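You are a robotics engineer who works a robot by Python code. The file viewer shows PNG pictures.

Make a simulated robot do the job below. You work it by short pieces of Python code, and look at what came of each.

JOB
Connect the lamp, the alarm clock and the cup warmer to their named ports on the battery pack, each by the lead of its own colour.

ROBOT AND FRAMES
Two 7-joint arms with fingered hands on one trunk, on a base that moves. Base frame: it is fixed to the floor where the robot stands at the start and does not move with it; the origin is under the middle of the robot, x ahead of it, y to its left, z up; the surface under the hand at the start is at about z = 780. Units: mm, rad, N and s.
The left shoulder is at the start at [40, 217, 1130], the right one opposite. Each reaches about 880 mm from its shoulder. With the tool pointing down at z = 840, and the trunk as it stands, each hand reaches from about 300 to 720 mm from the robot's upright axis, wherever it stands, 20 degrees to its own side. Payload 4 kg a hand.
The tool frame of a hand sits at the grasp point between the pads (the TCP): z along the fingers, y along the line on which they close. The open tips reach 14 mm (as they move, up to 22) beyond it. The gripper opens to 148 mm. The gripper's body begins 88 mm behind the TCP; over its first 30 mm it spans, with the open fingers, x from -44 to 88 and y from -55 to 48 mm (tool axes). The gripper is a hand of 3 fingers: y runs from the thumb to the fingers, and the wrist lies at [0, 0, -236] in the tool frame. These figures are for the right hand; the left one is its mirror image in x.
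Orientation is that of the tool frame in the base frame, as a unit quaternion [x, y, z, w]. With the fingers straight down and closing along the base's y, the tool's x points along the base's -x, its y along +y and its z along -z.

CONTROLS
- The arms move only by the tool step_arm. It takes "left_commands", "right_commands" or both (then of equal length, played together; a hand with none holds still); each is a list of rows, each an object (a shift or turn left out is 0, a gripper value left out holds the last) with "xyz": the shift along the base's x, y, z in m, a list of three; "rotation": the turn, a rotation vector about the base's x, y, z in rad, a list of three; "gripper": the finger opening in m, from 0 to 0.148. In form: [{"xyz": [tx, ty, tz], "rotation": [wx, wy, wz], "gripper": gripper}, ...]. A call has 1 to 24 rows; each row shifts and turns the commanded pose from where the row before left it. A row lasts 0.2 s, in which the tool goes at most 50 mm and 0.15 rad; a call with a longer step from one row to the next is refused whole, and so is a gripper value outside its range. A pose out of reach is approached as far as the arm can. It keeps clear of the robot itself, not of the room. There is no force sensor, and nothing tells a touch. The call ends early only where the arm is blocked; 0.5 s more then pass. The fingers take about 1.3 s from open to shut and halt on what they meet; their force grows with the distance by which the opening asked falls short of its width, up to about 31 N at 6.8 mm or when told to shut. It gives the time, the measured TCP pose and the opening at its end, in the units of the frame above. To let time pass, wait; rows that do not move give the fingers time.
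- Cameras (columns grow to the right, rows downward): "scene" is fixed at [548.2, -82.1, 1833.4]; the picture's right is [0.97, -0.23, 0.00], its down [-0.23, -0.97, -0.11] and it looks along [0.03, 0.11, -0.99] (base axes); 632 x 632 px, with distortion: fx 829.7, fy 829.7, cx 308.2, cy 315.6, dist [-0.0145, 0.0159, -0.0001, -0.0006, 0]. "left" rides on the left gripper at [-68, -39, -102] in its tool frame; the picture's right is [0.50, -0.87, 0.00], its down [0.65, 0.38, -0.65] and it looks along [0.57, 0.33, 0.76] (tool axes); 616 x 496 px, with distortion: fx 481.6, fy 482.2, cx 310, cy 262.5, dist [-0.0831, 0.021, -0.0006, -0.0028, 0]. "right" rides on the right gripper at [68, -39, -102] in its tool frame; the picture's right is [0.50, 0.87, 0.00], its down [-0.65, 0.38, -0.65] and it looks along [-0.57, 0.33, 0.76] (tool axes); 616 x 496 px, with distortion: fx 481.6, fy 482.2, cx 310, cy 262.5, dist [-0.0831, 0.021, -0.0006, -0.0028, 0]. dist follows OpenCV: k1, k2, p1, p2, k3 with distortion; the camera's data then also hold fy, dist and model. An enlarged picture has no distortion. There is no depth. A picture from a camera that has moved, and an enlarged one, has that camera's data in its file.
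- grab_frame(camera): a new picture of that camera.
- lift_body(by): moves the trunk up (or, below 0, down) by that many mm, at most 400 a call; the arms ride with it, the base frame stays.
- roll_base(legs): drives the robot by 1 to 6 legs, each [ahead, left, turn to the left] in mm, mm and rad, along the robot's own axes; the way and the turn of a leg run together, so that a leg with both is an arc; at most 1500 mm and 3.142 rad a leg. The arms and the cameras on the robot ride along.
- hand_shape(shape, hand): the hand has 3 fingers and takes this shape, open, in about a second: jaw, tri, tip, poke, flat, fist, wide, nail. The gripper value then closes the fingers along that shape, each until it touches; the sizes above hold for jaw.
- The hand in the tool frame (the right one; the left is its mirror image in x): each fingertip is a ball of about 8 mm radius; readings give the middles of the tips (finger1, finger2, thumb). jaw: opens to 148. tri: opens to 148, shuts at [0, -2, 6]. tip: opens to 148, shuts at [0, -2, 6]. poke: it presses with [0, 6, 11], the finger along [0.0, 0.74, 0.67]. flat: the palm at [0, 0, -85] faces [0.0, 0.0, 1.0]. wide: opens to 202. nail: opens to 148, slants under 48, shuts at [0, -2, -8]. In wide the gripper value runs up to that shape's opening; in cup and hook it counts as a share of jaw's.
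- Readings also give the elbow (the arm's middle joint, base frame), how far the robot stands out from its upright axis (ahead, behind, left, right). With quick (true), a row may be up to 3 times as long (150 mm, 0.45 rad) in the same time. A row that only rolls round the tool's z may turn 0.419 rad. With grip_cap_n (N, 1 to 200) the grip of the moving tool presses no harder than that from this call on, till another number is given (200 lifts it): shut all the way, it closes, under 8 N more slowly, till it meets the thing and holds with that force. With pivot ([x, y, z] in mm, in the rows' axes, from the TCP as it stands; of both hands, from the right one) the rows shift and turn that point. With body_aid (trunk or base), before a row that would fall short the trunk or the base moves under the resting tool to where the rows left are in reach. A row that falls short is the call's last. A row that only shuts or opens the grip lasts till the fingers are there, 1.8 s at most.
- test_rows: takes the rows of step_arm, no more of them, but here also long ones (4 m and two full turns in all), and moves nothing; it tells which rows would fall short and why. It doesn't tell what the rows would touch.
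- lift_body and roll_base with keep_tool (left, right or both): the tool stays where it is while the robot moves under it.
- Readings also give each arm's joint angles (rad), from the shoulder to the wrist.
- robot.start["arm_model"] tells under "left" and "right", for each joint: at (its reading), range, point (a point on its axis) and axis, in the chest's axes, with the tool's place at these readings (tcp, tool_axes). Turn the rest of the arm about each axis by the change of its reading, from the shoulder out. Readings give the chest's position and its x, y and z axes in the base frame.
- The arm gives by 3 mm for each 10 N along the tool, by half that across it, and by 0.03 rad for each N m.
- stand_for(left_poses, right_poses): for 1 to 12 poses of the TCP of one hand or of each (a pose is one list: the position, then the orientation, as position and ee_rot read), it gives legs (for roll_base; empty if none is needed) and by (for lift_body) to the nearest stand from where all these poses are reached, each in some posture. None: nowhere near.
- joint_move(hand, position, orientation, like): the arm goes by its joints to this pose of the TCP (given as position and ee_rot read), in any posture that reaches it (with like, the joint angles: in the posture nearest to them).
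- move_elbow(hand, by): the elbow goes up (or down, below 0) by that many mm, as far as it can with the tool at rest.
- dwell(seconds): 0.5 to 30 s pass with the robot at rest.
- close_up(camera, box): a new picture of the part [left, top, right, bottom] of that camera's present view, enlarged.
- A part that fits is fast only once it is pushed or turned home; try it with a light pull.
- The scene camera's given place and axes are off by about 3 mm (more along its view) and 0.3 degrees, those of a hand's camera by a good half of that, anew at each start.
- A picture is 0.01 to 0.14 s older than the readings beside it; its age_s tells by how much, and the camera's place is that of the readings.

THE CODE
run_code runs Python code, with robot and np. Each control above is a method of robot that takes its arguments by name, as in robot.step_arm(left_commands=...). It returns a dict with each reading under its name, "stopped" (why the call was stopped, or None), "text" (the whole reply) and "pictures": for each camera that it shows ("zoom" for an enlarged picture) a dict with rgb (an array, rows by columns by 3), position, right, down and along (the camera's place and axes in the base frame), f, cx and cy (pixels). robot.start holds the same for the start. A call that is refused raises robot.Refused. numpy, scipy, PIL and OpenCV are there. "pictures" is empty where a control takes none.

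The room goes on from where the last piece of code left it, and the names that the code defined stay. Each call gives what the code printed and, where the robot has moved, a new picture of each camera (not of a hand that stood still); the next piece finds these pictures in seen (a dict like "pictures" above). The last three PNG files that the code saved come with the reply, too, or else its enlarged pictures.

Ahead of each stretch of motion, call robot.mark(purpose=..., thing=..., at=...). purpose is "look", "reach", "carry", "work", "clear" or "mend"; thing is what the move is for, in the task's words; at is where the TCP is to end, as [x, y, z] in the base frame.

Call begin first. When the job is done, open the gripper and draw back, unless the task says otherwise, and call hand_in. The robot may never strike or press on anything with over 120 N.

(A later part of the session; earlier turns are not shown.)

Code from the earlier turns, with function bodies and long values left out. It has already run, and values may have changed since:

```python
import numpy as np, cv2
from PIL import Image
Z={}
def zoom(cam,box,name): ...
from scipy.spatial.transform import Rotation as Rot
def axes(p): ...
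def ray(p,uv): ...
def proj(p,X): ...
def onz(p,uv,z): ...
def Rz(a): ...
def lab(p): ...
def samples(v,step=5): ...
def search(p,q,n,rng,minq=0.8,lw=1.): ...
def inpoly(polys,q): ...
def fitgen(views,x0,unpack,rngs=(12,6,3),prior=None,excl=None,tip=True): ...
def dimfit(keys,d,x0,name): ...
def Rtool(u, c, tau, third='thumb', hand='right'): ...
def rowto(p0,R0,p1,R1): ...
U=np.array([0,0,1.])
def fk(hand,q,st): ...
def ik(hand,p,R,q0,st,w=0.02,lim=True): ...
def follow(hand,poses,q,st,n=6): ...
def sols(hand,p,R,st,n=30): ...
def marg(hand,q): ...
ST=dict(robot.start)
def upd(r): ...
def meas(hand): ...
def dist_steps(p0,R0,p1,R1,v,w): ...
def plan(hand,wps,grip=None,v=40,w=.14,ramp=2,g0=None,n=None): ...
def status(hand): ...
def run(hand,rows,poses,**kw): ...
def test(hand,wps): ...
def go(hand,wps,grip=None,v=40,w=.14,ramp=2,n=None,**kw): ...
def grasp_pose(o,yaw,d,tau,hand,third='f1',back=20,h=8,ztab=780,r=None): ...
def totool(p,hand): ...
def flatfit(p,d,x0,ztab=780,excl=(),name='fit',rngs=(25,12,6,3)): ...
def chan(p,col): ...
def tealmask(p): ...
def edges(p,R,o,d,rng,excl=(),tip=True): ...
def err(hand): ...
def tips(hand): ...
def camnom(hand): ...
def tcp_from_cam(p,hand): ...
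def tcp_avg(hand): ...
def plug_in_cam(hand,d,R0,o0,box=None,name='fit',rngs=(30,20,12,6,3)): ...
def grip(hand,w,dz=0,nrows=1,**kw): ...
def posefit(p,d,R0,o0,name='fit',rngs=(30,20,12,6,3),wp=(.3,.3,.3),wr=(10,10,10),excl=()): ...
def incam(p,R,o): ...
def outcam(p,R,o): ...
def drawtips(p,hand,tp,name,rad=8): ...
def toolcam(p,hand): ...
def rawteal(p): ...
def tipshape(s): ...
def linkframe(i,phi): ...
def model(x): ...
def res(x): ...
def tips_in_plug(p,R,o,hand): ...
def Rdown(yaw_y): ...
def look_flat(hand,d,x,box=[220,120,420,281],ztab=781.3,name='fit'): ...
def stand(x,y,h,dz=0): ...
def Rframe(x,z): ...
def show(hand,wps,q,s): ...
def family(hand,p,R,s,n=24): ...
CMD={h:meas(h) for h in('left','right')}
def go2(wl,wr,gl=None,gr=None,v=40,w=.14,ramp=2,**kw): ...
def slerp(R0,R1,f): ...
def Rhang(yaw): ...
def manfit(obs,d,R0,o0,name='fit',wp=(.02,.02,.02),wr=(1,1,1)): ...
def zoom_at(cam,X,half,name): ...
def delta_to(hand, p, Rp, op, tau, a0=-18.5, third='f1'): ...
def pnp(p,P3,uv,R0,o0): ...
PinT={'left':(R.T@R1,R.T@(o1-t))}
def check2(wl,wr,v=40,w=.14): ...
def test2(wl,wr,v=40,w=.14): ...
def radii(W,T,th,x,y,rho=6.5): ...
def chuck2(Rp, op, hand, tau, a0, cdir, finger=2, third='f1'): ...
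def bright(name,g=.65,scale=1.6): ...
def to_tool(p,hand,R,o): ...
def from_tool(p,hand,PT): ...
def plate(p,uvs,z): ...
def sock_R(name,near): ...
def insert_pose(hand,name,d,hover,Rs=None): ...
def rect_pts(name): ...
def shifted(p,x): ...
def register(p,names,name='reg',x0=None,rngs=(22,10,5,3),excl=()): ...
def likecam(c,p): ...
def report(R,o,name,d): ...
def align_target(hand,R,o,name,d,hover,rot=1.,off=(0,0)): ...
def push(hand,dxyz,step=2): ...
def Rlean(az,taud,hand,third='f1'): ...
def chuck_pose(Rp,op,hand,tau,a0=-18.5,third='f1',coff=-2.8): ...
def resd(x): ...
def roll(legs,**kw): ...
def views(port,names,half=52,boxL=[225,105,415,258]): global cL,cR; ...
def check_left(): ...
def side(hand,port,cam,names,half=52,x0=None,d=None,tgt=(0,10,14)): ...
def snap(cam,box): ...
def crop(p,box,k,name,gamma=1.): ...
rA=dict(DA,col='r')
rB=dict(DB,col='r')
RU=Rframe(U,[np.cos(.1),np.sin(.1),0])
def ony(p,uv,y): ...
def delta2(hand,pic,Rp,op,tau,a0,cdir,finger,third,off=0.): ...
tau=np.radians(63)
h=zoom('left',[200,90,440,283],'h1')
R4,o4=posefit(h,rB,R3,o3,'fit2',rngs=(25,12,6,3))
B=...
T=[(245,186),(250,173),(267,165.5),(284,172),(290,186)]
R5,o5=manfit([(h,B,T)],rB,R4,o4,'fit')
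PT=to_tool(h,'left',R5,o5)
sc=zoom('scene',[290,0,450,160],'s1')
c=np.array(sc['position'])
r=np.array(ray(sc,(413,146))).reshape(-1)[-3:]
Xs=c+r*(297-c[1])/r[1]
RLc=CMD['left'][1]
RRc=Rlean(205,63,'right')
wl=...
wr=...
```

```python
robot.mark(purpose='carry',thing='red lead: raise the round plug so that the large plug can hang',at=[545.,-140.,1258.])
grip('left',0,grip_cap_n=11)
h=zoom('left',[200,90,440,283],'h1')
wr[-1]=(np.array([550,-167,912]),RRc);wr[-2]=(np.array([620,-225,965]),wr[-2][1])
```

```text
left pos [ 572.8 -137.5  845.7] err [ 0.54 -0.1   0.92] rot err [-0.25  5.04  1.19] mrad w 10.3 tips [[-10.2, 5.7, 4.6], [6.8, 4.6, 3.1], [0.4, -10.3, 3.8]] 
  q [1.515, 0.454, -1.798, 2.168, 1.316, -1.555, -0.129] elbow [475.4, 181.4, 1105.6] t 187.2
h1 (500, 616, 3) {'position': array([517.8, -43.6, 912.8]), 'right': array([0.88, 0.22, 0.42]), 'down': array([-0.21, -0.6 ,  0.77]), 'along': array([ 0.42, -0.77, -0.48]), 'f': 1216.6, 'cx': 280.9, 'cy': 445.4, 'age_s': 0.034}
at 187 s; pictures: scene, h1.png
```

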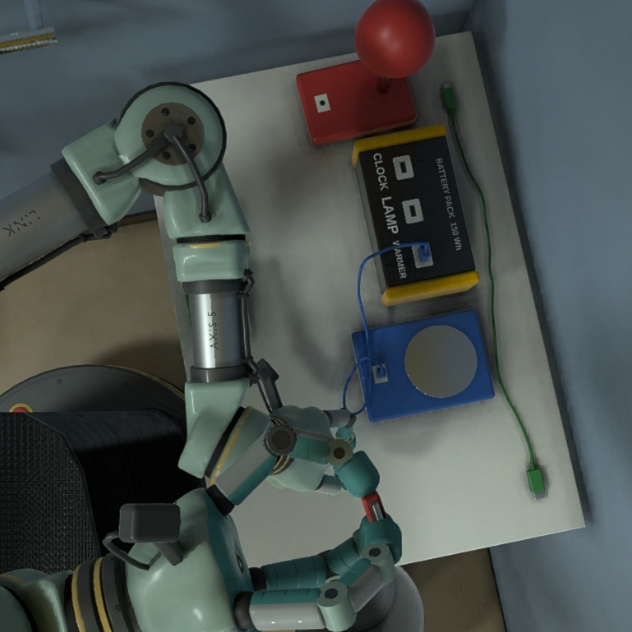

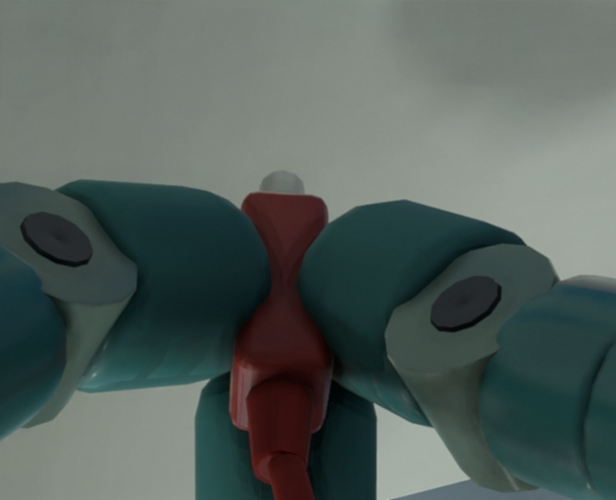

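```python
B=[(241,205),(247,196),(260,194),(285,195),(318,196.5),(326,203),(327,222),(333,362),(330,390),(325,424),(317,432),(238,431),(229,418),(231,385),(233,360)]
T=[(260,190),(265,177),(282,170),(299,177),(305,191)]
R5,o5=manfit([(h,B,T)],rB,R5,o5,'fit')
print(tips_in_plug(h,R5,o5,'left'));PT=to_tool(h,'left',R5,o5);print(PT);PinT['left']=PT
go2(wl,wr,v=30)
```

```text
o [ 581.79 -136.05  826.4 ] axis [ 0.45 -0.08 -0.89] c [-0.89 -0.16 -0.43] yaw c deg -169.9 rms 0.82 sd [0.55 0.44 0.07 1.63 0.28 0.97]
[[-14.98  -1.5   10.14]
 [-17.97  11.78  -0.21]
 [-15.74  -1.65  -9.06]]
(array([[-0.09,  0.83, -0.55],
       [-0.06,  0.55,  0.83],
       [ 0.99,  0.11,  0.  ]]), array([-4.72, -2.86, 19.64]))
left pos [ 543.7 -140.5 1257.3] err [-1.3 -0.5 -0.7] rot err [-2.67 -0.73  0.31] mrad w 8.7 tips [[-10.1, 6.0, 5.0], [8.0, 5.3, 4.3], [-0.2, -9.6, 5.2]] 
  q [2.41, 0.417, -1.56, 1.745, 2.501, -1.775, -0.497] elbow [369.6, 166.4, 1388.9] t 193.0
right pos [ 551.9 -167.1  910.7] err [ 1.9 -0.1 -1.3] rot err [ 0.04 -1.84  4.92] mrad w 22.2 tips [[15.0, 9.0, -8.6], [-14.8, 7.8, -9.0], [0.7, -21.1, -9.0]] 
  q [1.536, 0.365, -1.567, 2.182, -2.635, 1.805, 1.876] elbow [489.3, -488.3, 1120.1] t 193.0
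at 193 s; pictures: scene, right, left, fit.png
```

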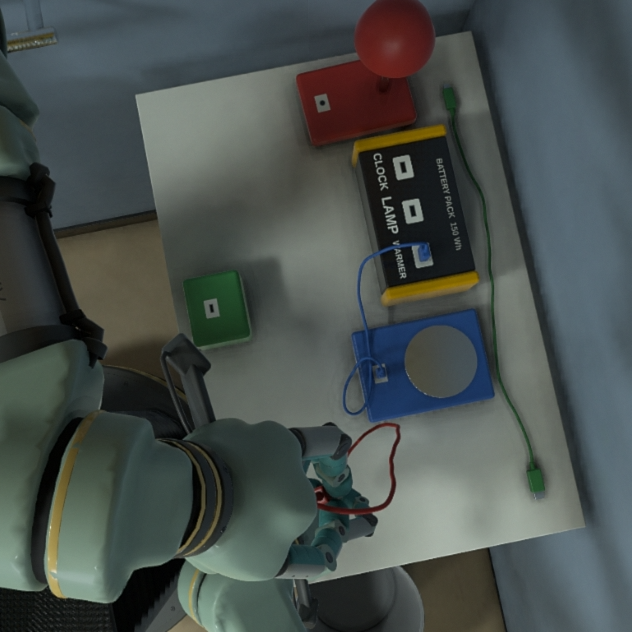

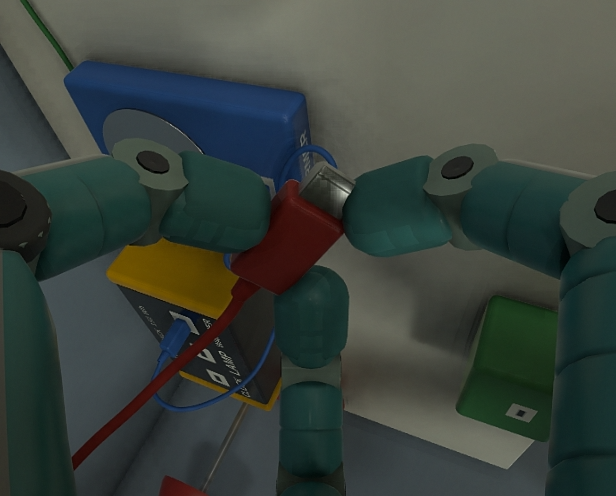

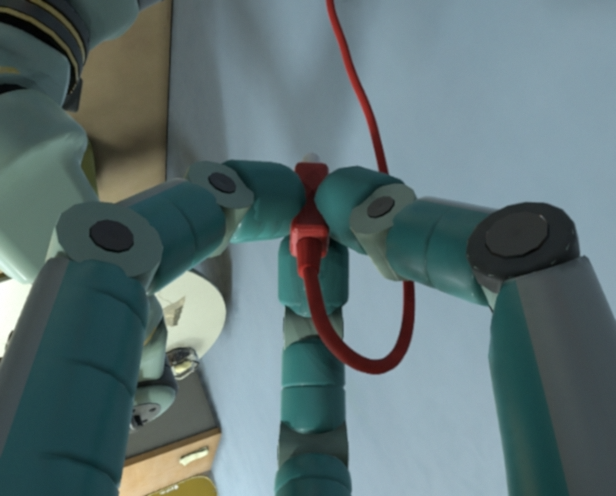

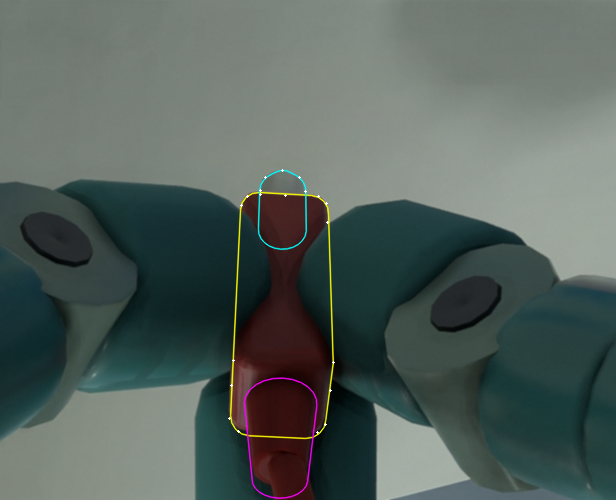

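```python
robot.mark(purpose='reach',thing='red lead, hanging large plug',at=[577.,-154.,868.])
upd(robot.hand_shape(shape='jaw',hand='right'))
go('right',[(np.array([538,-175,878]),RRc)],v=12)
upd(robot.dwell(seconds=3))
a=robot.grab_frame(camera='right')['pictures']['right']
```

```text
right pos [ 540.4 -174.   878.1] err [2.4 1.  0.1] rot err [ 1.43 -3.11  2.31] mrad w 146.1 tips [[70.7, 40.7, 5.9], [-70.7, 41.1, 6.5], [0.2, -82.8, 6.4]] 
  q [1.473, 0.384, -1.62, 2.224, -2.726, 1.792, 1.916] elbow [483.6, -493.8, 1099.8] t 195.7
at 199 s; pictures: scene, right
```

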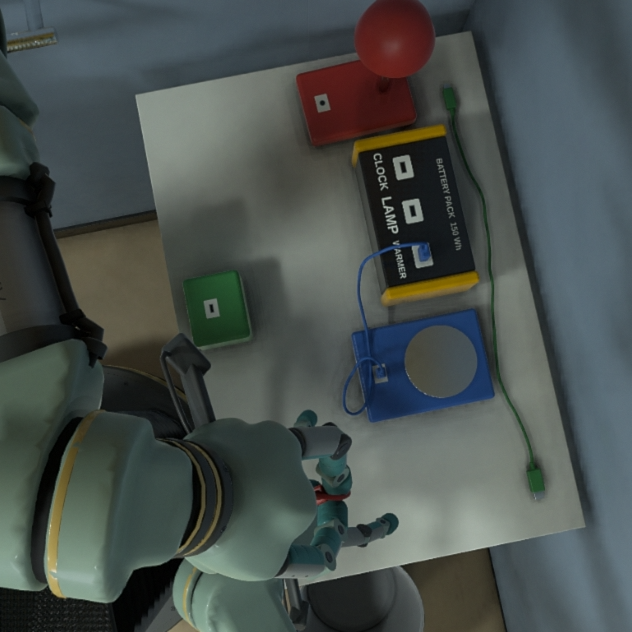

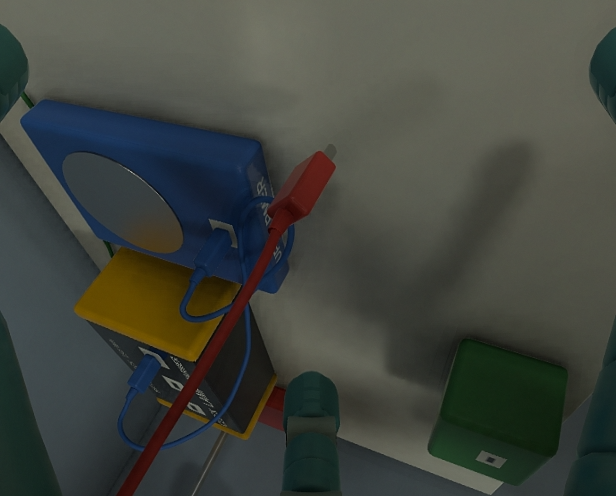

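```python
h=zoom('right',[220,115,400,260],'h1')
```

```text
h1 (500, 616, 3) {'position': array([ 494.7, -269.1,  950.3]), 'right': array([-0.91,  0.12, -0.4 ]), 'down': array([-0.24,  0.61,  0.75]), 'along': array([ 0.33,  0.78, -0.52]), 'f': 1631.5, 'cx': 306.9, 'cy': 506.7, 'age_s': 0.027}
at 199 s; pictures: h1.png
```

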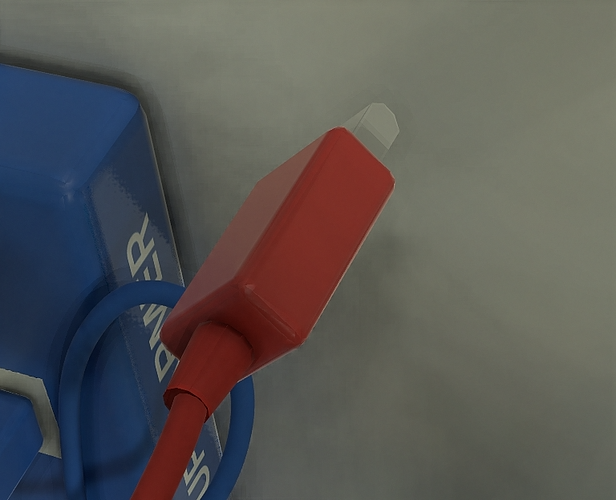

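```python
B=[(335,127.5),(344,129),(368,152),(392,175),(395,187),(350,265),(305,341),(298,347),(270,361),(161,338),(163,328),(210,256),(256,184),(295,156)]
T=[(370,103.5),(383,103),(393,112),(399,128),(389,148),(357,114)]
for yaw in (-60,-30,0,30):
    R,o=manfit([(h,B,T)],rA,Rhang(np.radians(yaw)),np.array([548,-150,845.]),'fit%d'%yaw)
```

```text
o [ 563.8  -145.5   822.91] axis [-0.02  0.01 -1.  ] c [ 0.68 -0.73 -0.02] yaw c deg -47.1 rms 0.94 sd [0.87 0.76 0.43 1.4  0.65 1.35]
o [ 551.3  -166.63  847.25] axis [-0.    0.09 -1.  ] c [ 0.85 -0.52 -0.05] yaw c deg -31.7 rms 4.09 sd [1.76 1.8  0.21 4.06 0.5  1.68]
o [ 552.71 -163.08  843.48] axis [-0.03  0.09 -1.  ] c [ 0.89 -0.45 -0.06] yaw c deg -26.9 rms 3.73 sd [1.47 1.33 0.69 1.08 0.91 1.66]
o [ 551.28 -166.65  847.28] axis [-0.    0.09 -1.  ] c [ 0.85 -0.52 -0.05] yaw c deg -31.7 rms 4.09 sd [1.76 0.85 1.6  4.09 1.03 1.5 ]
at 199 s; pictures: fit-30.png, fit0.png, fit30.png
```

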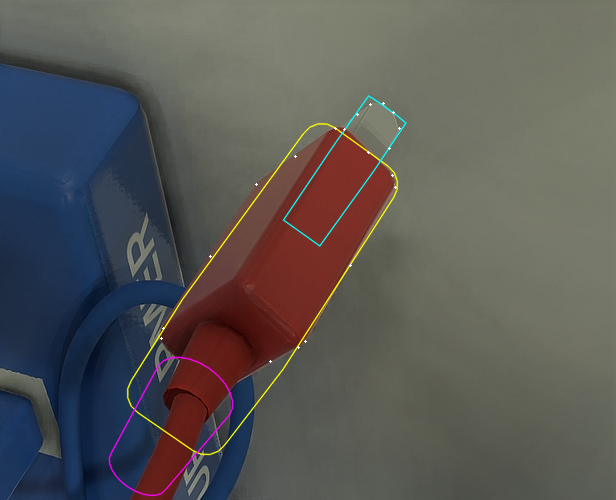

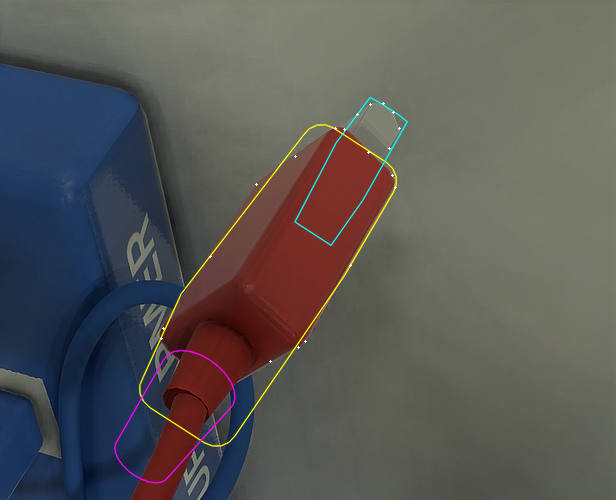

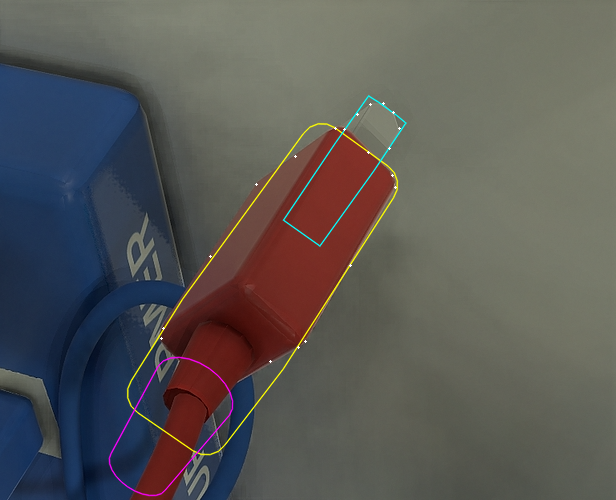

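```python
R,o=manfit([(h,B,T)],rA,Rhang(np.radians(-50)),np.array([563,-145,823.]),'fit')
h2=zoom('right',[220,115,400,260],'h2')
R2,o2=posefit(h2,rA,R,o,'fit2',rngs=(12,6,3));print(o2,R2)
cd=R[:,1]*np.sign(R[1,1]);print(cd)
for third in('f1','thumb'):
    pg,Rg=delta2('right',h,R,o,tau,-19.5,cd,1,third,1.5);print(third,pg,Rot.from_matrix(Rg@CMD['right'][1].T).as_rotvec())
    show('right',[(pg,Rg)],np.array(ST['right_joint angles']),ST)
```

```text
o [ 563.8  -145.49  822.9 ] axis [-0.02  0.01 -1.  ] c [ 0.68 -0.73 -0.02] yaw c deg -47.1 rms 0.93 sd [0.87 0.82 0.29 1.4  0.56 1.38]
h2 (500, 616, 3) {'position': array([ 494.7, -269.1,  950.3]), 'right': array([-0.91,  0.12, -0.4 ]), 'down': array([-0.24,  0.61,  0.75]), 'along': array([ 0.33,  0.78, -0.52]), 'f': 1631.5, 'cx': 306.9, 'cy': 506.7, 'age_s': 0.027}
fit [-0.7  -0.5   0.21 -0.93  0.8   1.49] med res 0.49046232457646965 n 171
[ 563.59 -145.99  823.59] [[-0.01  0.73  0.69]
 [ 0.03  0.69 -0.73]
 [-1.    0.01 -0.03]]
[ 0.73  0.68 -0.01]
f1 [ 561.3  -145.8   848.34] [ 0.    0.02 -0.79]
   [ 561.3  -145.8   848.34] q [ 1.45  0.08 -1.67  1.87 -2.86  2.17  2.43] e 0.0 elbow [ 499.84 -386.7  1084.78] marg 0.0
thumb [ 564.61 -149.35  848.25] [ 0.34  0.77 -0.55]
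   [ 564.61 -149.35  848.25] q [ 1.17  0.37 -1.21  1.64 -2.14  1.71  1.95] e 0.0 elbow [ 463.32 -493.44 1006.05] marg 0.72
at 199 s; pictures: fit.png, h2.png, fit2.png
```

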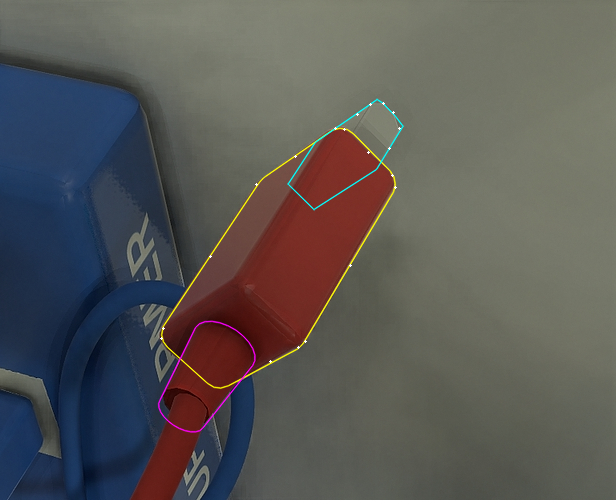

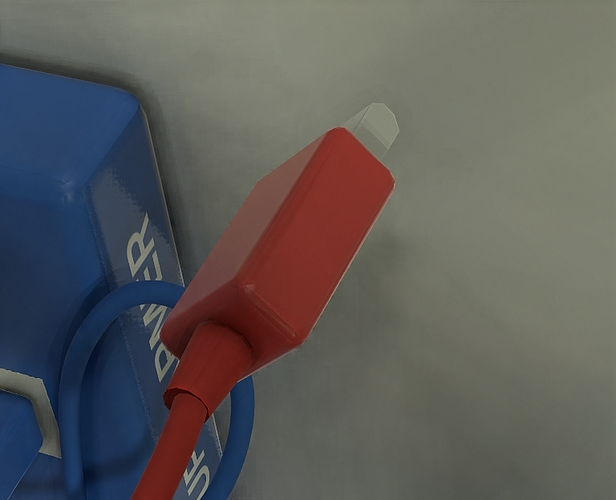

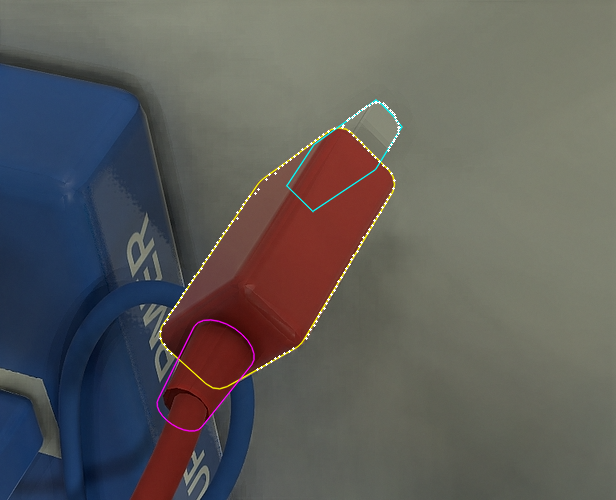

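```python
Rm=slerp(R,R2,.5);om=(o+o2)/2;cd=Rm[:,1]*np.sign(Rm[1,1])
pg,Rg=delta2('right',h2,Rm,om,tau,-19.5,Rz(np.radians(5))@cd,1,'f1',1.5)
p0,R0=CMD['right']
wr=[(p0+(pg-p0)*.6,slerp(R0,Rg,.45)),(pg,Rg)]
if test('right',wr):
    go('right',wr,v=10,w=.1,grip=44)
    upd(robot.dwell(seconds=.5));status('right')
    h=zoom('right',[190,90,430,283],'h1')
    R3,o3=posefit(h,rA,Rm,om,'fit2',rngs=(25,12,6,3));print(o3,R3);t=tips_in_plug(h,R3,o3,'right');print(t,t.mean(0))
```

```text
every row is in reach
right pos [ 563.6 -146.2  847. ] err [ 2.64  0.19 -1.69] rot err [-3.86 -0.84  1.08] mrad w 43.8 tips [[24.9, 14.5, 6.1], [-26.2, 14.8, 5.9], [-0.1, -30.2, 5.6]] 
  q [1.529, 0.093, -1.78, 1.92, -2.735, 1.983, 2.531] elbow [502.8, -392.1, 1117.4] t 201.3
right pos [ 563.5 -146.   847.1] err [ 2.54  0.39 -1.59] rot err [-6.21 -0.93  2.6 ] mrad w 45.3 tips [[26.1, 15.3, 6.5], [-26.2, 14.8, 5.9], [-0.1, -30.2, 5.6]] 
  q [1.529, 0.093, -1.782, 1.922, -2.735, 1.983, 2.531] elbow [502.8, -392.1, 1117.4] t 201.8
h1 (500, 616, 3) {'position': array([ 468.4, -189.3,  921.7]), 'right': array([-0.62,  0.69, -0.38]), 'down': array([0.22, 0.61, 0.76]), 'along': array([ 0.75,  0.39, -0.53]), 'f': 1217.5, 'cx': 306.6, 'cy': 445.5, 'age_s': 0.041}
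fit [ 0.16  0.74 -1.62  1.89  1.57 -1.25] med res 0.34407897705213486 n 130
[ 563.13 -144.05  823.13] [[-0.03  0.74  0.67]
 [ 0.02  0.67 -0.74]
 [-1.   -0.01 -0.04]]
[[ -4.89 -12.51 -20.59]
 [-26.92  30.8   -1.21]
 [-27.25 -12.96  26.92]] [-19.69   1.78   1.7 ]
at 202 s; pictures: scene, right, h1.png, fit2.png
```

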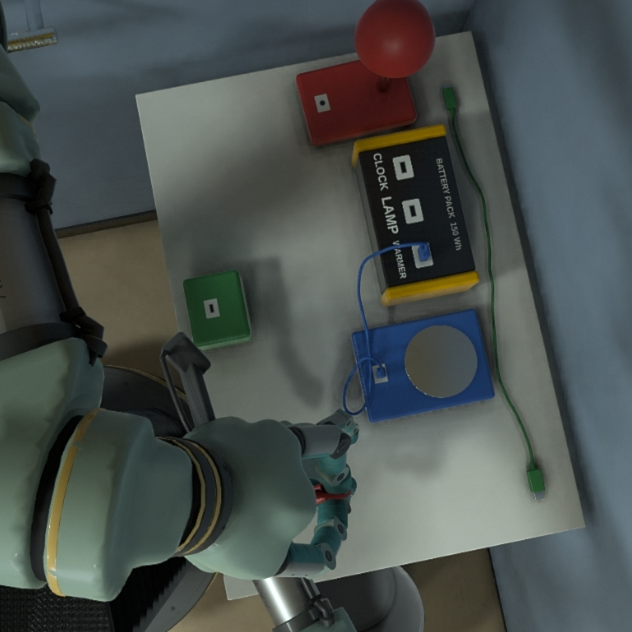

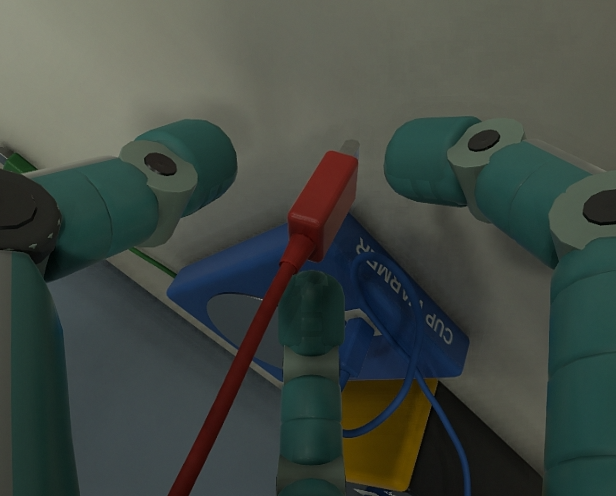

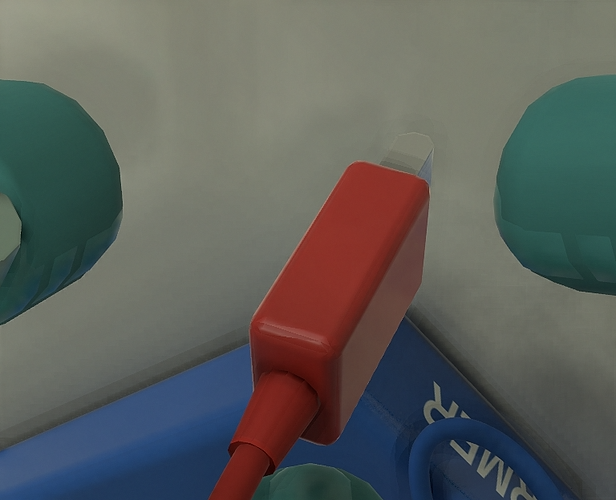

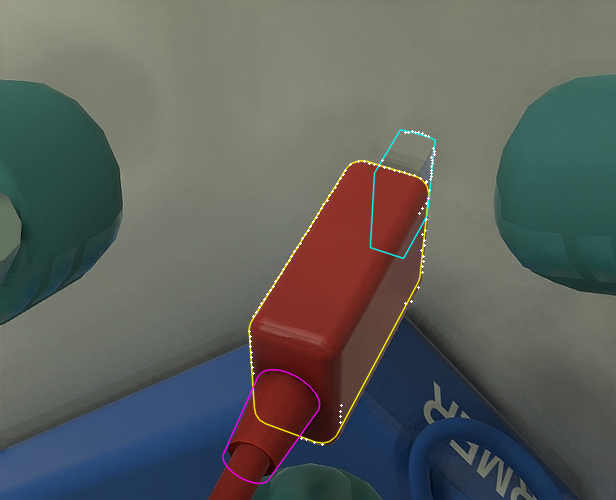

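```python
pg=CMD['right'][0]+R3@np.array([0,.4,-1.5])
go('right',[(pg,None)],v=3,ramp=0,grip=30,n=3)
grip('right',0,grip_cap_n=6);upd(robot.dwell(seconds=.5));status('right')
h=zoom('right',[190,90,430,283],'h1')
R4,o4=posefit(h,rA,R3,o3,'fit2',rngs=(30,25,12,6,3));print(o4,R4);t=tips_in_plug(h,R4,o4,'right');print(t,t.mean(0))
```

```text
right pos [ 561.9 -144.2  847.2] err [ 1.65  0.81 -1.54] rot err [-6.21 -0.93  2.6 ] mrad w 29.5 tips [[18.9, 11.0, 6.3], [-19.0, 10.6, 6.1], [-0.1, -22.6, 6.7]] 
  q [1.529, 0.091, -1.782, 1.922, -2.737, 1.984, 2.534] elbow [501.9, -390.3, 1116.2] t 203.8
right pos [ 561.2 -144.4  847.9] err [ 0.95  0.61 -0.84] rot err [-6.21 -0.93  2.6 ] mrad w 11.7 tips [[10.6, 7.1, 4.8], [-10.1, 6.6, 5.1], [0.4, -12.4, 5.4]] 
  q [1.527, 0.087, -1.782, 1.918, -2.737, 1.983, 2.534] elbow [502.6, -386.7, 1115.7] t 205.2
right pos [ 561.3 -144.4  847.9] err [ 1.05  0.61 -0.84] rot err [-6.21 -0.93  2.6 ] mrad w 11.4 tips [[10.6, 7.1, 4.8], [-10.1, 6.6, 5.1], [0.2, -12.5, 6.4]] 
  q [1.527, 0.087, -1.782, 1.918, -2.737, 1.983, 2.534] elbow [502.6, -386.7, 1115.7] t 205.7
h1 (500, 616, 3) {'position': array([ 468.1, -188.1,  920.4]), 'right': array([-0.62,  0.69, -0.38]), 'down': array([0.22, 0.61, 0.76]), 'along': array([ 0.75,  0.39, -0.53]), 'f': 1217.5, 'cx': 306.6, 'cy': 445.5, 'age_s': 0.03}
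fit [ -0.93  -1.82   5.01   7.38 -25.84   8.67] med res 0.706976188186303 n 96
[ 565.17 -149.01  823.89] [[ 0.2   0.78  0.59]
 [-0.12  0.62 -0.78]
 [-0.97  0.08  0.22]]
[[-15.75  -1.41 -10.98]
 [-20.34  16.91  -2.49]
 [-17.63   0.19  11.13]] [-17.91   5.23  -0.78]
at 206 s; pictures: scene, right, h1.png, fit2.png
```

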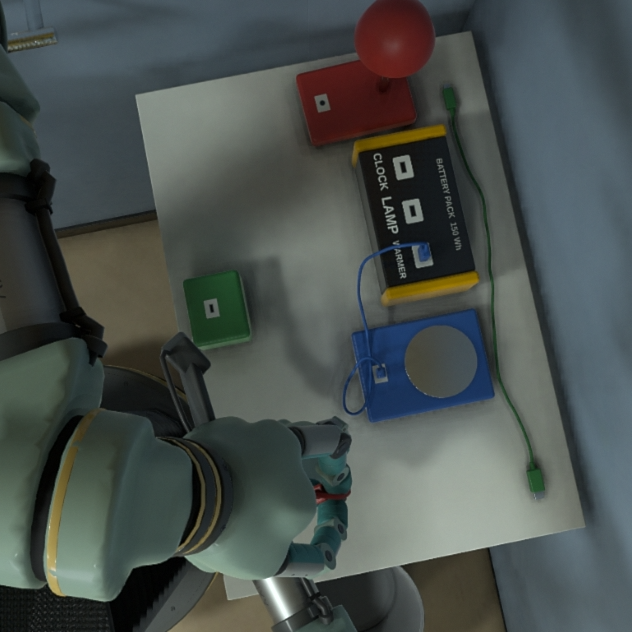

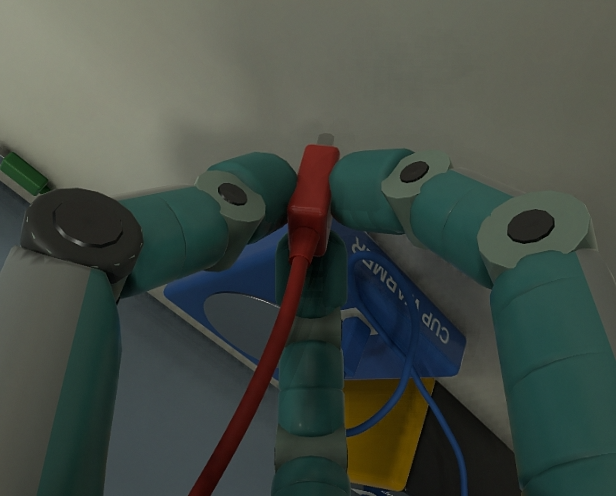

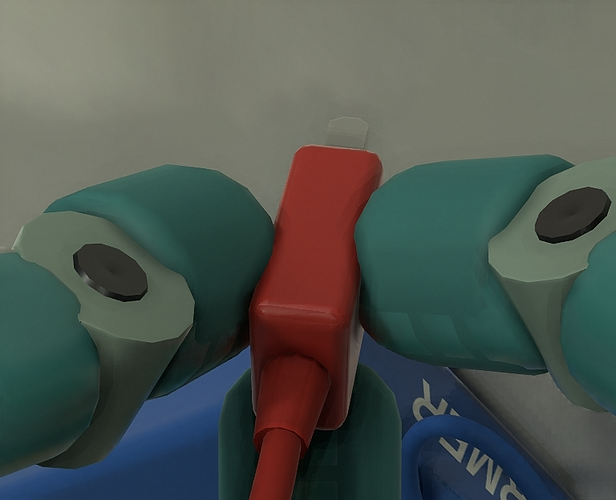

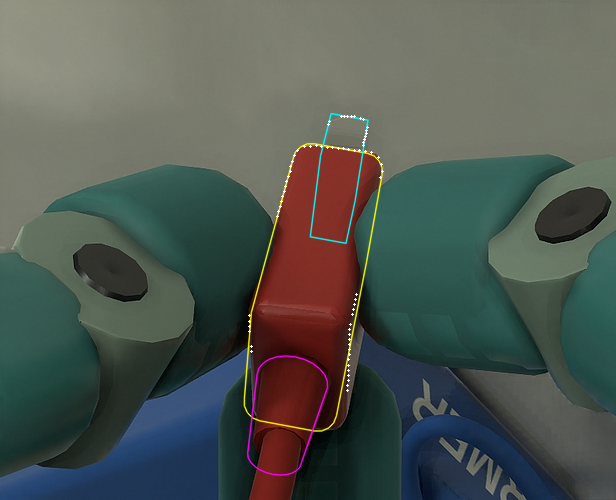

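```python
grip('right',0,grip_cap_n=12);upd(robot.dwell(seconds=.5));status('right')
h=zoom('right',[230,115,390,275],'h1')
```

```text
right pos [ 561.3 -144.5  848. ] err [ 1.05  0.51 -0.74] rot err [-6.21 -0.93  2.6 ] mrad w 11.5 tips [[11.2, 6.2, 4.8], [-9.8, 5.5, 4.4], [-0.5, -12.0, 5.4]] 
  q [1.527, 0.087, -1.782, 1.918, -2.737, 1.983, 2.534] elbow [502.6, -386.7, 1115.7] t 206.5
right pos [ 561.3 -144.5  848. ] err [ 1.05  0.51 -0.74] rot err [-6.21 -0.93  2.6 ] mrad w 11.8 tips [[11.2, 6.2, 4.8], [-9.3, 5.0, 4.2], [-0.5, -12.0, 5.4]] 
  q [1.527, 0.087, -1.782, 1.918, -2.737, 1.983, 2.534] elbow [502.6, -386.7, 1115.7] t 207.0
h1 (500, 616, 3) {'position': array([ 468.1, -188.2,  920.4]), 'right': array([-0.62,  0.69, -0.38]), 'down': array([0.22, 0.61, 0.76]), 'along': array([ 0.75,  0.39, -0.53]), 'f': 1493.4, 'cx': 307.2, 'cy': 461.5, 'age_s': 0.035}
at 207 s; pictures: scene, h1.png
```

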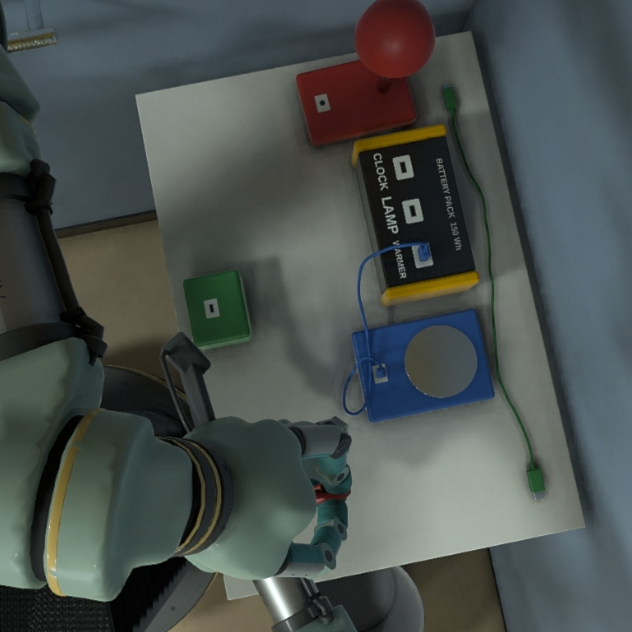

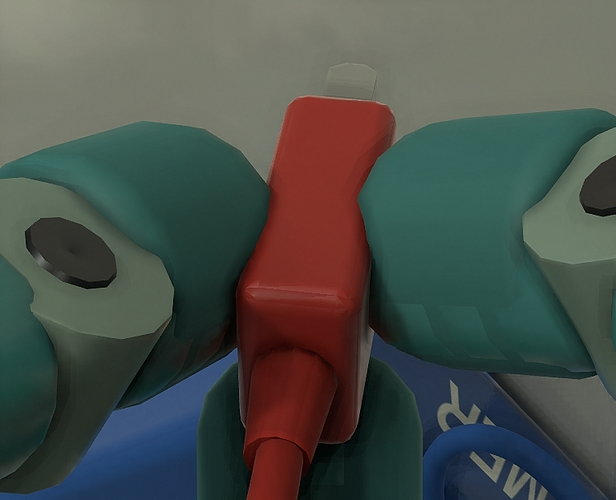

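```python
B=[(290,103),(302,96),(340,98.5),(383,103),(393,110),(395,130),(280,135),(270,175),(237,292),(238,350),(241,420),(368,350),(362,400),(355,432),(345,443),(322,442)]
T=[(327,72),(338,65),(352,63.5),(366,65),(376,72),(375,95),(325,92)]
R5,o5=manfit([(h,B,T)],rA,R4,o4,'fit')
print(tips_in_plug(h,R5,o5,'right'));PT=to_tool(h,'right',R5,o5);print(PT);PinT['right']=PT
def plugR(yawy): # plug pointing down, width axis at this azimuth (deg)
    y=np.array([np.cos(np.radians(yawy)),np.sin(np.radians(yawy)),0]);return np.c_[-U,y,np.cross(-U,y)]
pA,RA=insert_pose('right','LAMP',rA,12,Rs=plugR(88.3));print(pA,RA)
for yw in(-40,-10,20):
    pB,RB=insert_pose('left','lamp',rB,12,Rs=plugR(yw));print(yw,pB,'cam',pB+RB@[-68,-39,-102],'wrist',pB-236*RB[:,2])
```

```text
o [ 564.11 -149.12  825.44] axis [ 0.25 -0.09 -0.96] c [ 0.66 -0.72  0.24] yaw c deg -47.5 rms 0.92 sd [0.43 0.32 0.05 0.84 0.31 1.08]
[[-14.14   0.15  -9.96]
 [-18.4   17.23   0.63]
 [-16.77   1.5   11.49]]
(array([[ 0.18, -0.87, -0.47],
       [ 0.06,  0.49, -0.87],
       [ 0.98,  0.12,  0.14]]), array([ 9.13, -1.64, 20.07]))
[724.42 128.44 897.41] [[-0.5  -0.86  0.14]
 [-0.85  0.51  0.12]
 [-0.18 -0.06 -0.98]]
-40 [656.07 294.1  846.1 ] cam [584.49 347.51 938.68] wrist [ 636.03  311.44 1080.6 ]
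-10 [656.66 295.69 846.1 ] cam [567.96 306.15 938.68] wrist [ 630.63  300.68 1080.6 ]
20 [656.38 297.37 846.1 ] cam [574.33 262.07 938.68] wrist [ 631.34  288.68 1080.6 ]
at 207 s; pictures: fit.png
```

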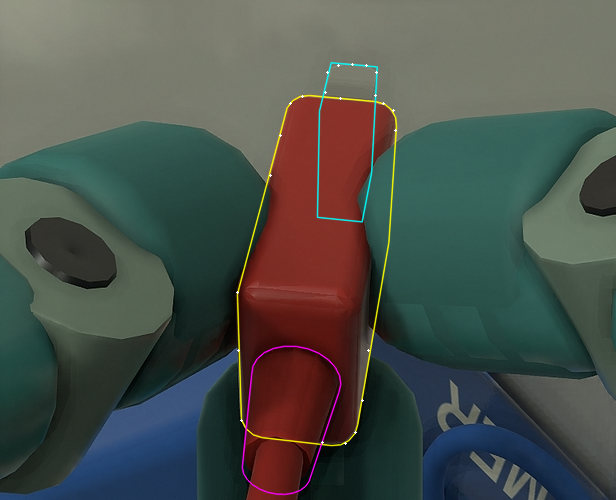

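```python
Xs=np.array([735,297,945.])
cands={'start_left':robot.start['pictures']['left'],'start_right':robot.start['pictures']['right']}
cands.update(Z)
for k,v in list(globals().items()):
    if isinstance(v,dict) and 'rgb' in v and 'position' in v: cands['g_'+k]=v
for k,p in cands.items():
    try:
        d=Xs-np.array(p['position'])
        if d@np.array(p['along'])<=0 or p['position'][2]>1700: continue
        u,v=proj(p,Xs)[0];H,W_=p['rgb'].shape[:2]
        if -60<u<W_+60 and -60<v<H+60: print(k,np.round([u,v]),p['position'])
    except Exception as e: print(k,e)
Image.fromarray(robot.start['pictures']['left']['rgb']).save('a.png')
sp=zoom('scene',[110,370,400,632],'s1')
```

```text
start_right [515. 525.] [ 359.7 -189.8 1146.9]
g_a [179. 514.] [ 494.7 -269.1  950.3]
s1 (632, 632, 3) {'position': array([ 548.2,  -82.1, 1833.4]), 'right': array([ 0.97, -0.23,  0.  ]), 'down': array([-0.23, -0.97, -0.11]), 'along': array([ 0.03,  0.11, -0.99]), 'f': 1804.6, 'cx': 431.7, 'cy': -77.3, 'age_s': 0.019}
at 207 s; pictures: a.png, s1.png
```

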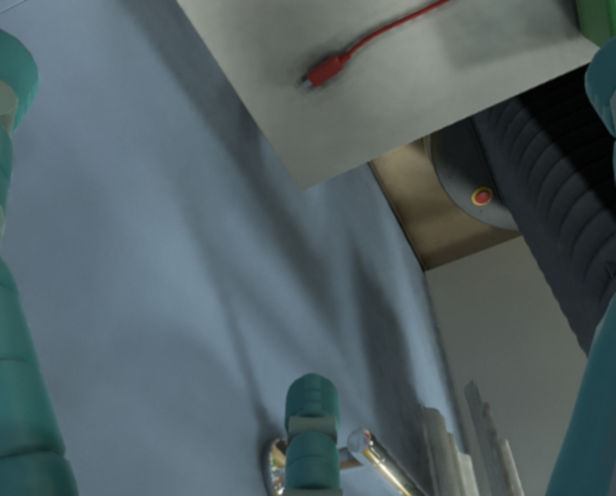

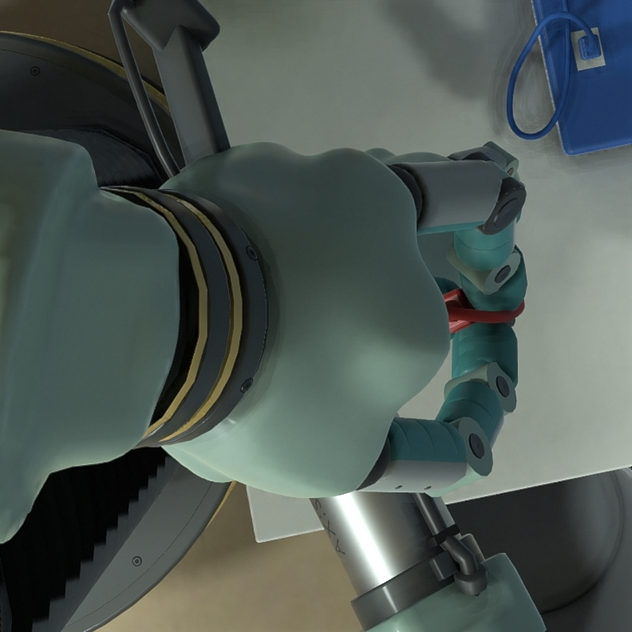

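```python
def circ(c,A,r): 
    t=np.linspace(0,2*np.pi,60);return c+r*(np.outer(np.cos(t),A[0])+np.outer(np.sin(t),A[1]))
im=cv2.resize(a['rgb'],None,fx=5,fy=5,interpolation=cv2.INTER_CUBIC);im=np.clip(im*1.6,0,255).astype(np.uint8)
for z,col in((920,(255,255,0)),(935,(0,255,255)),(950,(0,255,0))):
    q=(proj(a,circ(np.array([735,297,z]),np.eye(3),45))+.5)*5-.5;cv2.polylines(im,[q.astype(np.int32)],True,col,1,cv2.LINE_AA)
Image.fromarray(im[400*5:,120*5:280*5]).save('b.png')
pL,RLm=meas('left');im=np.ascontiguousarray(sp['rgb'].copy())
for zz,r,col in((-90,40,(255,255,0)),(-110,44,(0,255,255)),(-136,36,(255,0,255)),(-160,31,(255,0,0))):
    q=proj(sp,circ(pL+zz*RLm[:,2],RLm.T,r));cv2.polylines(im,[q.astype(np.int32)],True,col,1,cv2.LINE_AA)
Image.fromarray(im).save('c.png')
```

```text
at 207 s; pictures: b.png, c.png
```

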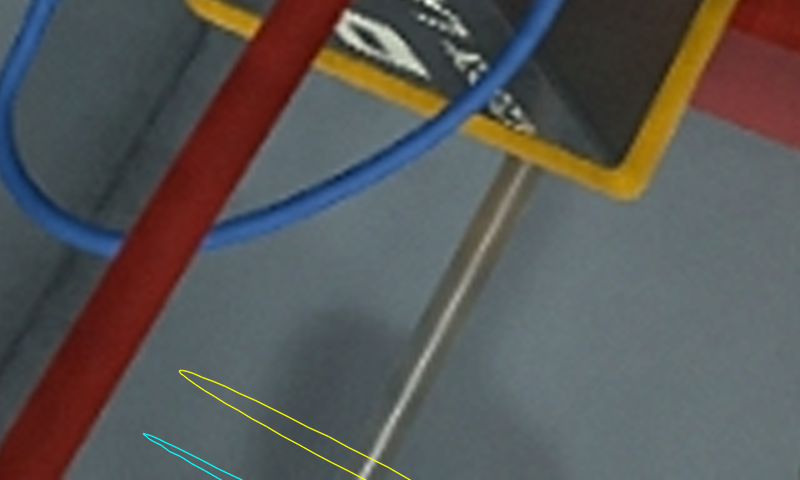

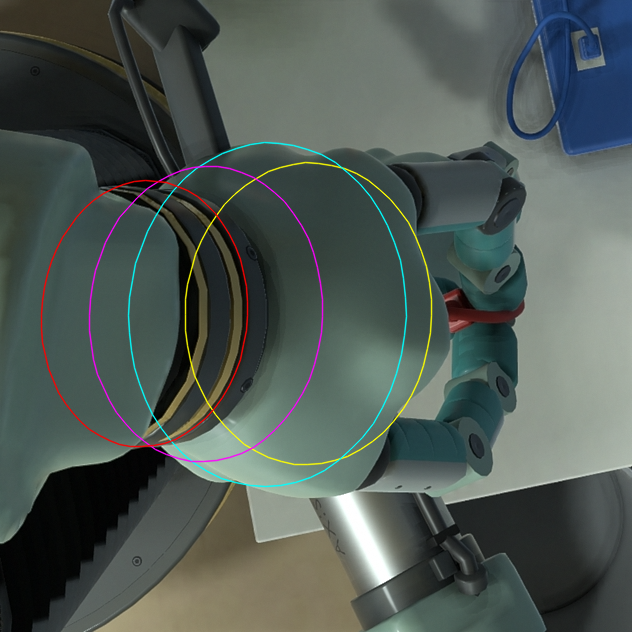

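```python
b=dict(a);b['position']=np.array(a['position'])+[11.5,6.9,32.6]
for z in(920,930,940,950):
    q=proj(b,circ(np.array([735,297,z]),np.eye(3),45));print(z,q[np.argmin(q[:,0])],q[np.argmax(q[:,0])])
ql=np.array(ST['left_joint angles']);qr=np.array(ST['right_joint angles'])
for S in[(100,-171,.45),(100,-130,.45),(100,-110,.4),(100,-90,.35),(100,-110,.5)]:
    s=stand(*S);print('stand',S)
    pB,RB=insert_pose('left','lamp',rB,3,Rs=plugR(-10))
    pC,RC=insert_pose('right','CLOCK',rA,3,Rs=plugR(88.3))
    show('left',[(pB,RB)],[1.55,.45,-1.8,1.6,1.4,-1.5,-.1],s)
    show('right',[(pA,RA),(pC,RC)],[1.5,.1,-1.7,1.3,-2,1.5,1.],s)
```

```text
920 [176.47 449.36] [245.8  484.84]
930 [171.89 457.48] [241.77 493.31]
940 [167.25 465.73] [237.67 501.91]
950 [162.54 474.1 ] [233.51 510.64]
stand (100, -171, 0.45)
   [656.66 295.69 837.1 ] q [ 1.47  0.07 -1.51  0.24  2.05 -1.66 -0.94] e 0.01 elbow [ 372.1   195.12 1095.93] marg 0.2
   [724.42 128.44 897.41] q [ 1.59 -0.16 -1.69  0.37 -1.99  1.63  1.03] e 0.0 elbow [ 511.16 -113.86 1132.93] marg 0.24
   [726.05 183.41 888.41] q [ 1.55 -0.3  -1.66  0.19 -1.98  1.5   1.04] e 0.25 elbow [ 477.23  -78.3  1121.49] marg 0.11
stand (100, -130, 0.45)
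   [656.66 295.69 837.1 ] q [ 1.47  0.17 -1.57  0.62  2.05 -1.65 -0.67] e 0.0 elbow [ 353.8   270.6  1095.43] marg 0.57
   [724.42 128.44 897.41] q [ 1.61  0.07 -1.69  0.81 -2.03  1.61  1.25] e 0.0 elbow [ 557.8  -145.02 1141.37] marg 0.47
   [726.05 183.41 888.41] q [ 1.56 -0.25 -1.68  0.19 -1.99  1.6   0.96] e 0.06 elbow [ 488.42  -47.98 1123.66] marg 0.15
stand (100, -110, 0.4)
   [656.66 295.69 837.1 ] q [ 1.48  0.28 -1.61  0.83  2.05 -1.63 -0.52] e 0.0 elbow [ 352.76  312.16 1098.96] marg 0.68
   [724.42 128.44 897.41] q [ 1.61  0.06 -1.69  0.83 -2.03  1.61  1.24] e 0.0 elbow [ 554.37 -143.12 1141.72] marg 0.46
   [726.05 183.41 888.41] q [ 1.56 -0.28 -1.68  0.19 -1.98  1.61  0.93] e 0.04 elbow [ 485.78  -40.75 1123.86] marg 0.12
stand (100, -90, 0.35)
   [656.66 295.69 837.1 ] q [ 1.5   0.37 -1.64  0.98  2.04 -1.6  -0.41] e 0.0 elbow [ 356.52  344.82 1103.18] marg 0.77
   [724.42 128.44 897.41] q [ 1.61  0.04 -1.69  0.85 -2.03  1.61  1.22] e 0.0 elbow [ 550.09 -140.66 1141.99] marg 0.45
   [726.05 183.41 888.41] q [ 1.56 -0.3  -1.68  0.2  -1.98  1.62  0.9 ] e 0.02 elbow [ 483.46  -34.09 1124.12] marg 0.1
stand (100, -110, 0.5)
   [656.66 295.69 837.1 ] q [ 1.47  0.06 -1.56  0.55  2.04 -1.65 -0.67] e 0.0 elbow [ 354.02  267.94 1094.6 ] marg 0.46
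   [724.42 128.44 897.41] q [ 1.62  0.24 -1.69  1.03 -2.06  1.61  1.35] e 0.0 elbow [ 582.66 -156.71 1144.48] marg 0.64
   [726.05 183.41 888.41] q [ 1.58  0.01 -1.69  0.65 -2.03  1.61  1.2 ] e 0.0 elbow [ 546.52  -82.62 1132.49] marg 0.41
at 207 s; pictures: none, as the robot has not moved
```

```python
S1=(100,-110,.5);b0=np.array(ST['robot x, y, heading'])
def back(p,R,S=S1):
    b=np.array(ST['robot x, y, heading']);Q=Rz(b[2]-S[2]);return Q@(np.array(p,float)-[S[0],S[1],0])+[b[0],b[1],0],Q@R
def fwd(p,S=S1):
    b=np.array(ST['robot x, y, heading']);Q=Rz(S[2]-b[2]);return Q@(np.array(p,float)-[b[0],b[1],0])+[S[0],S[1],0]
pB,RB=insert_pose('left','lamp',rB,3,Rs=plugR(-35))
pl_,Rl_=back((592,228,1115),RB);pr_,Rr_=back((655,25,1080),RA);print(pl_,pr_)
RLc=CMD['left'][1];RRc=CMD['right'][1]
wl=[(np.array([600,-110,1235]),slerp(RLc,Rl_,.3)),(pl_,Rl_)]
wr=[(np.array([590,-235,910]),slerp(RRc,Rr_,.4)),(pr_,Rr_)]
check2(wl,wr,v=30);test2(wl,wr,v=30)
ol=follow('left',wl,ql,ST,8);orr=follow('right',wr,qr,ST,8)
for q,e,el in ol: print('L',q,e,el,'after',fwd(el))
for q,e,el in orr: print('R',q,e,el,'after',fwd(el))
s=stand(*S1)
show('left',[(np.array([615,255,1050]),RB),(np.array([625,290,900]),RB),(pB,RB)],ol[-1][0],s)
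show('right',[(pA+[-10,-10,95],RA),(pA,RA)],orr[-1][0],s)
```

```text
[ 691.33 -108.77 1115.  ] [ 649.92 -317.25 1080.  ]
rows 13 tcp dist [410. 402. 389. 371. 357. 339. 308. 279. 254. 234. 220. 214. 214. 215.] 
min arm gap 169.57252161556244 max left elbow y 167.59120513962216 ik err [0. 0.] margins [0.17 0.13]
['every row is in reach']
L [ 2.3   0.4  -1.63  1.52  2.56 -1.85 -0.59] 1.8186406309963276e-05 [ 396.31  162.38 1368.33] after [ 203.39  325.69 1368.33]
L [ 2.02  0.18 -1.77  0.96  2.7  -1.99 -0.66] 8.590498422291249e-05 [ 465.51   85.07 1291.94] after [ 301.08  290.72 1291.94]
R [ 1.62  0.41 -1.66  1.99 -2.49  1.86  2.21] 2.4233972704869572e-05 [ 482.27 -502.61 1154.12] after [ 596.01 -217.86 1154.12]
R [ 1.93  0.54 -1.59  1.55 -2.05  1.98  1.4 ] 6.970064666002429e-05 [ 443.93 -545.41 1255.14] after [ 582.72 -273.77 1255.14]
   [ 615  255 1050] q [ 1.9   0.17 -1.77  0.88  2.58 -1.92 -0.78] e 0.0 elbow [ 318.09  295.5  1243.97] marg 0.28
   [625 290 900] q [ 1.65  0.21 -1.78  0.88  2.31 -1.65 -0.96] e 0.0 elbow [ 324.94  316.24 1153.77] marg 0.56
   [656.23 294.34 837.1 ] q [ 1.5   0.01 -1.75  0.4   2.27 -1.63 -1.23] e 0.0 elbow [ 363.41  249.95 1101.65] marg 0.36
   [714.42 118.44 992.41] q [ 1.75  0.26 -1.62  1.07 -2.09  1.82  1.27] e 0.0 elbow [ 580.79 -168.9  1195.76] marg 0.67
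   [724.42 128.44 897.41] q [ 1.59  0.24 -1.62  1.03 -2.14  1.66  1.33] e 0.0 elbow [ 583.13 -157.29 1135.6 ] marg 0.64
at 207 s; pictures: scene
```

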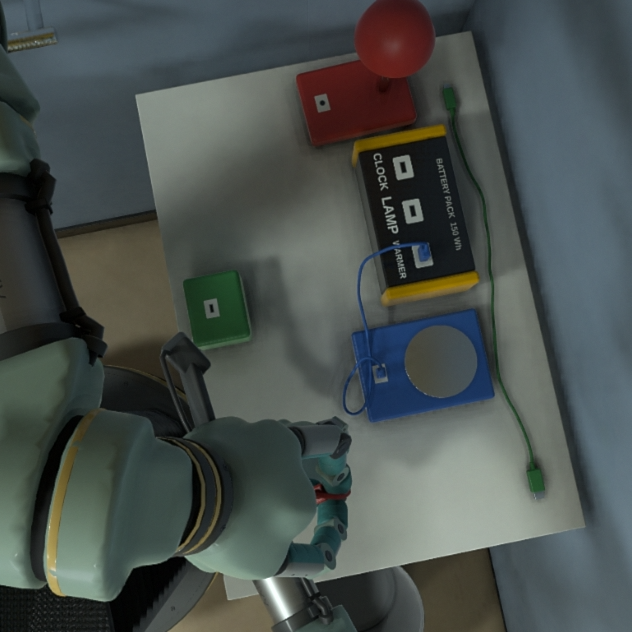

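```python
S1=(96,-103,.465)
pl_,Rl_=back((597,228,1115),RB,S1);pr_,Rr_=back((655,25,1080),RA,S1);print(pl_,pr_)
wl=[(np.array([600,-110,1235]),slerp(RLc,Rl_,.3)),(pl_,Rl_)]
wr=[(np.array([590,-235,910]),slerp(RRc,Rr_,.4)),(pr_,Rr_)]
robot.mark(purpose='carry',thing='red large plug to the LAMP port',at=[float(x) for x in pA])
go2(wl,wr,v=30)
print('left elbow after the base move',fwd(ST['left_elbow'],S1))
```

```text
[ 693.72  -98.32 1115.  ] [ 655.15 -305.89 1080.  ]
left pos [ 694.1  -99.5 1115.3] err [ 0.38 -1.18  0.3 ] rot err [ 1.15 -3.5   5.85] mrad w 8.8 tips [[-8.7, 7.0, 4.8], [7.2, 4.5, 3.0], [-0.2, -9.6, 5.2]] 
  q [2.049, 0.22, -1.77, 1.009, 2.702, -1.998, -0.607] elbow [461.6, 97.8, 1294.4] t 210.7
right pos [ 657.9 -306.6 1079.6] err [ 2.75 -0.71 -0.4 ] rot err [-1.37 -7.58 -3.93] mrad w 10.6 tips [[10.2, 6.8, 5.2], [-7.9, 4.3, 4.4], [-0.5, -10.8, 5.5]] 
  q [1.951, 0.503, -1.585, 1.525, -2.044, 1.983, 1.382] elbow [446.1, -535.4, 1254.2] t 210.7
left elbow after the base move [ 301.8   300.09 1294.4 ]
at 211 s; pictures: scene, right, left
```

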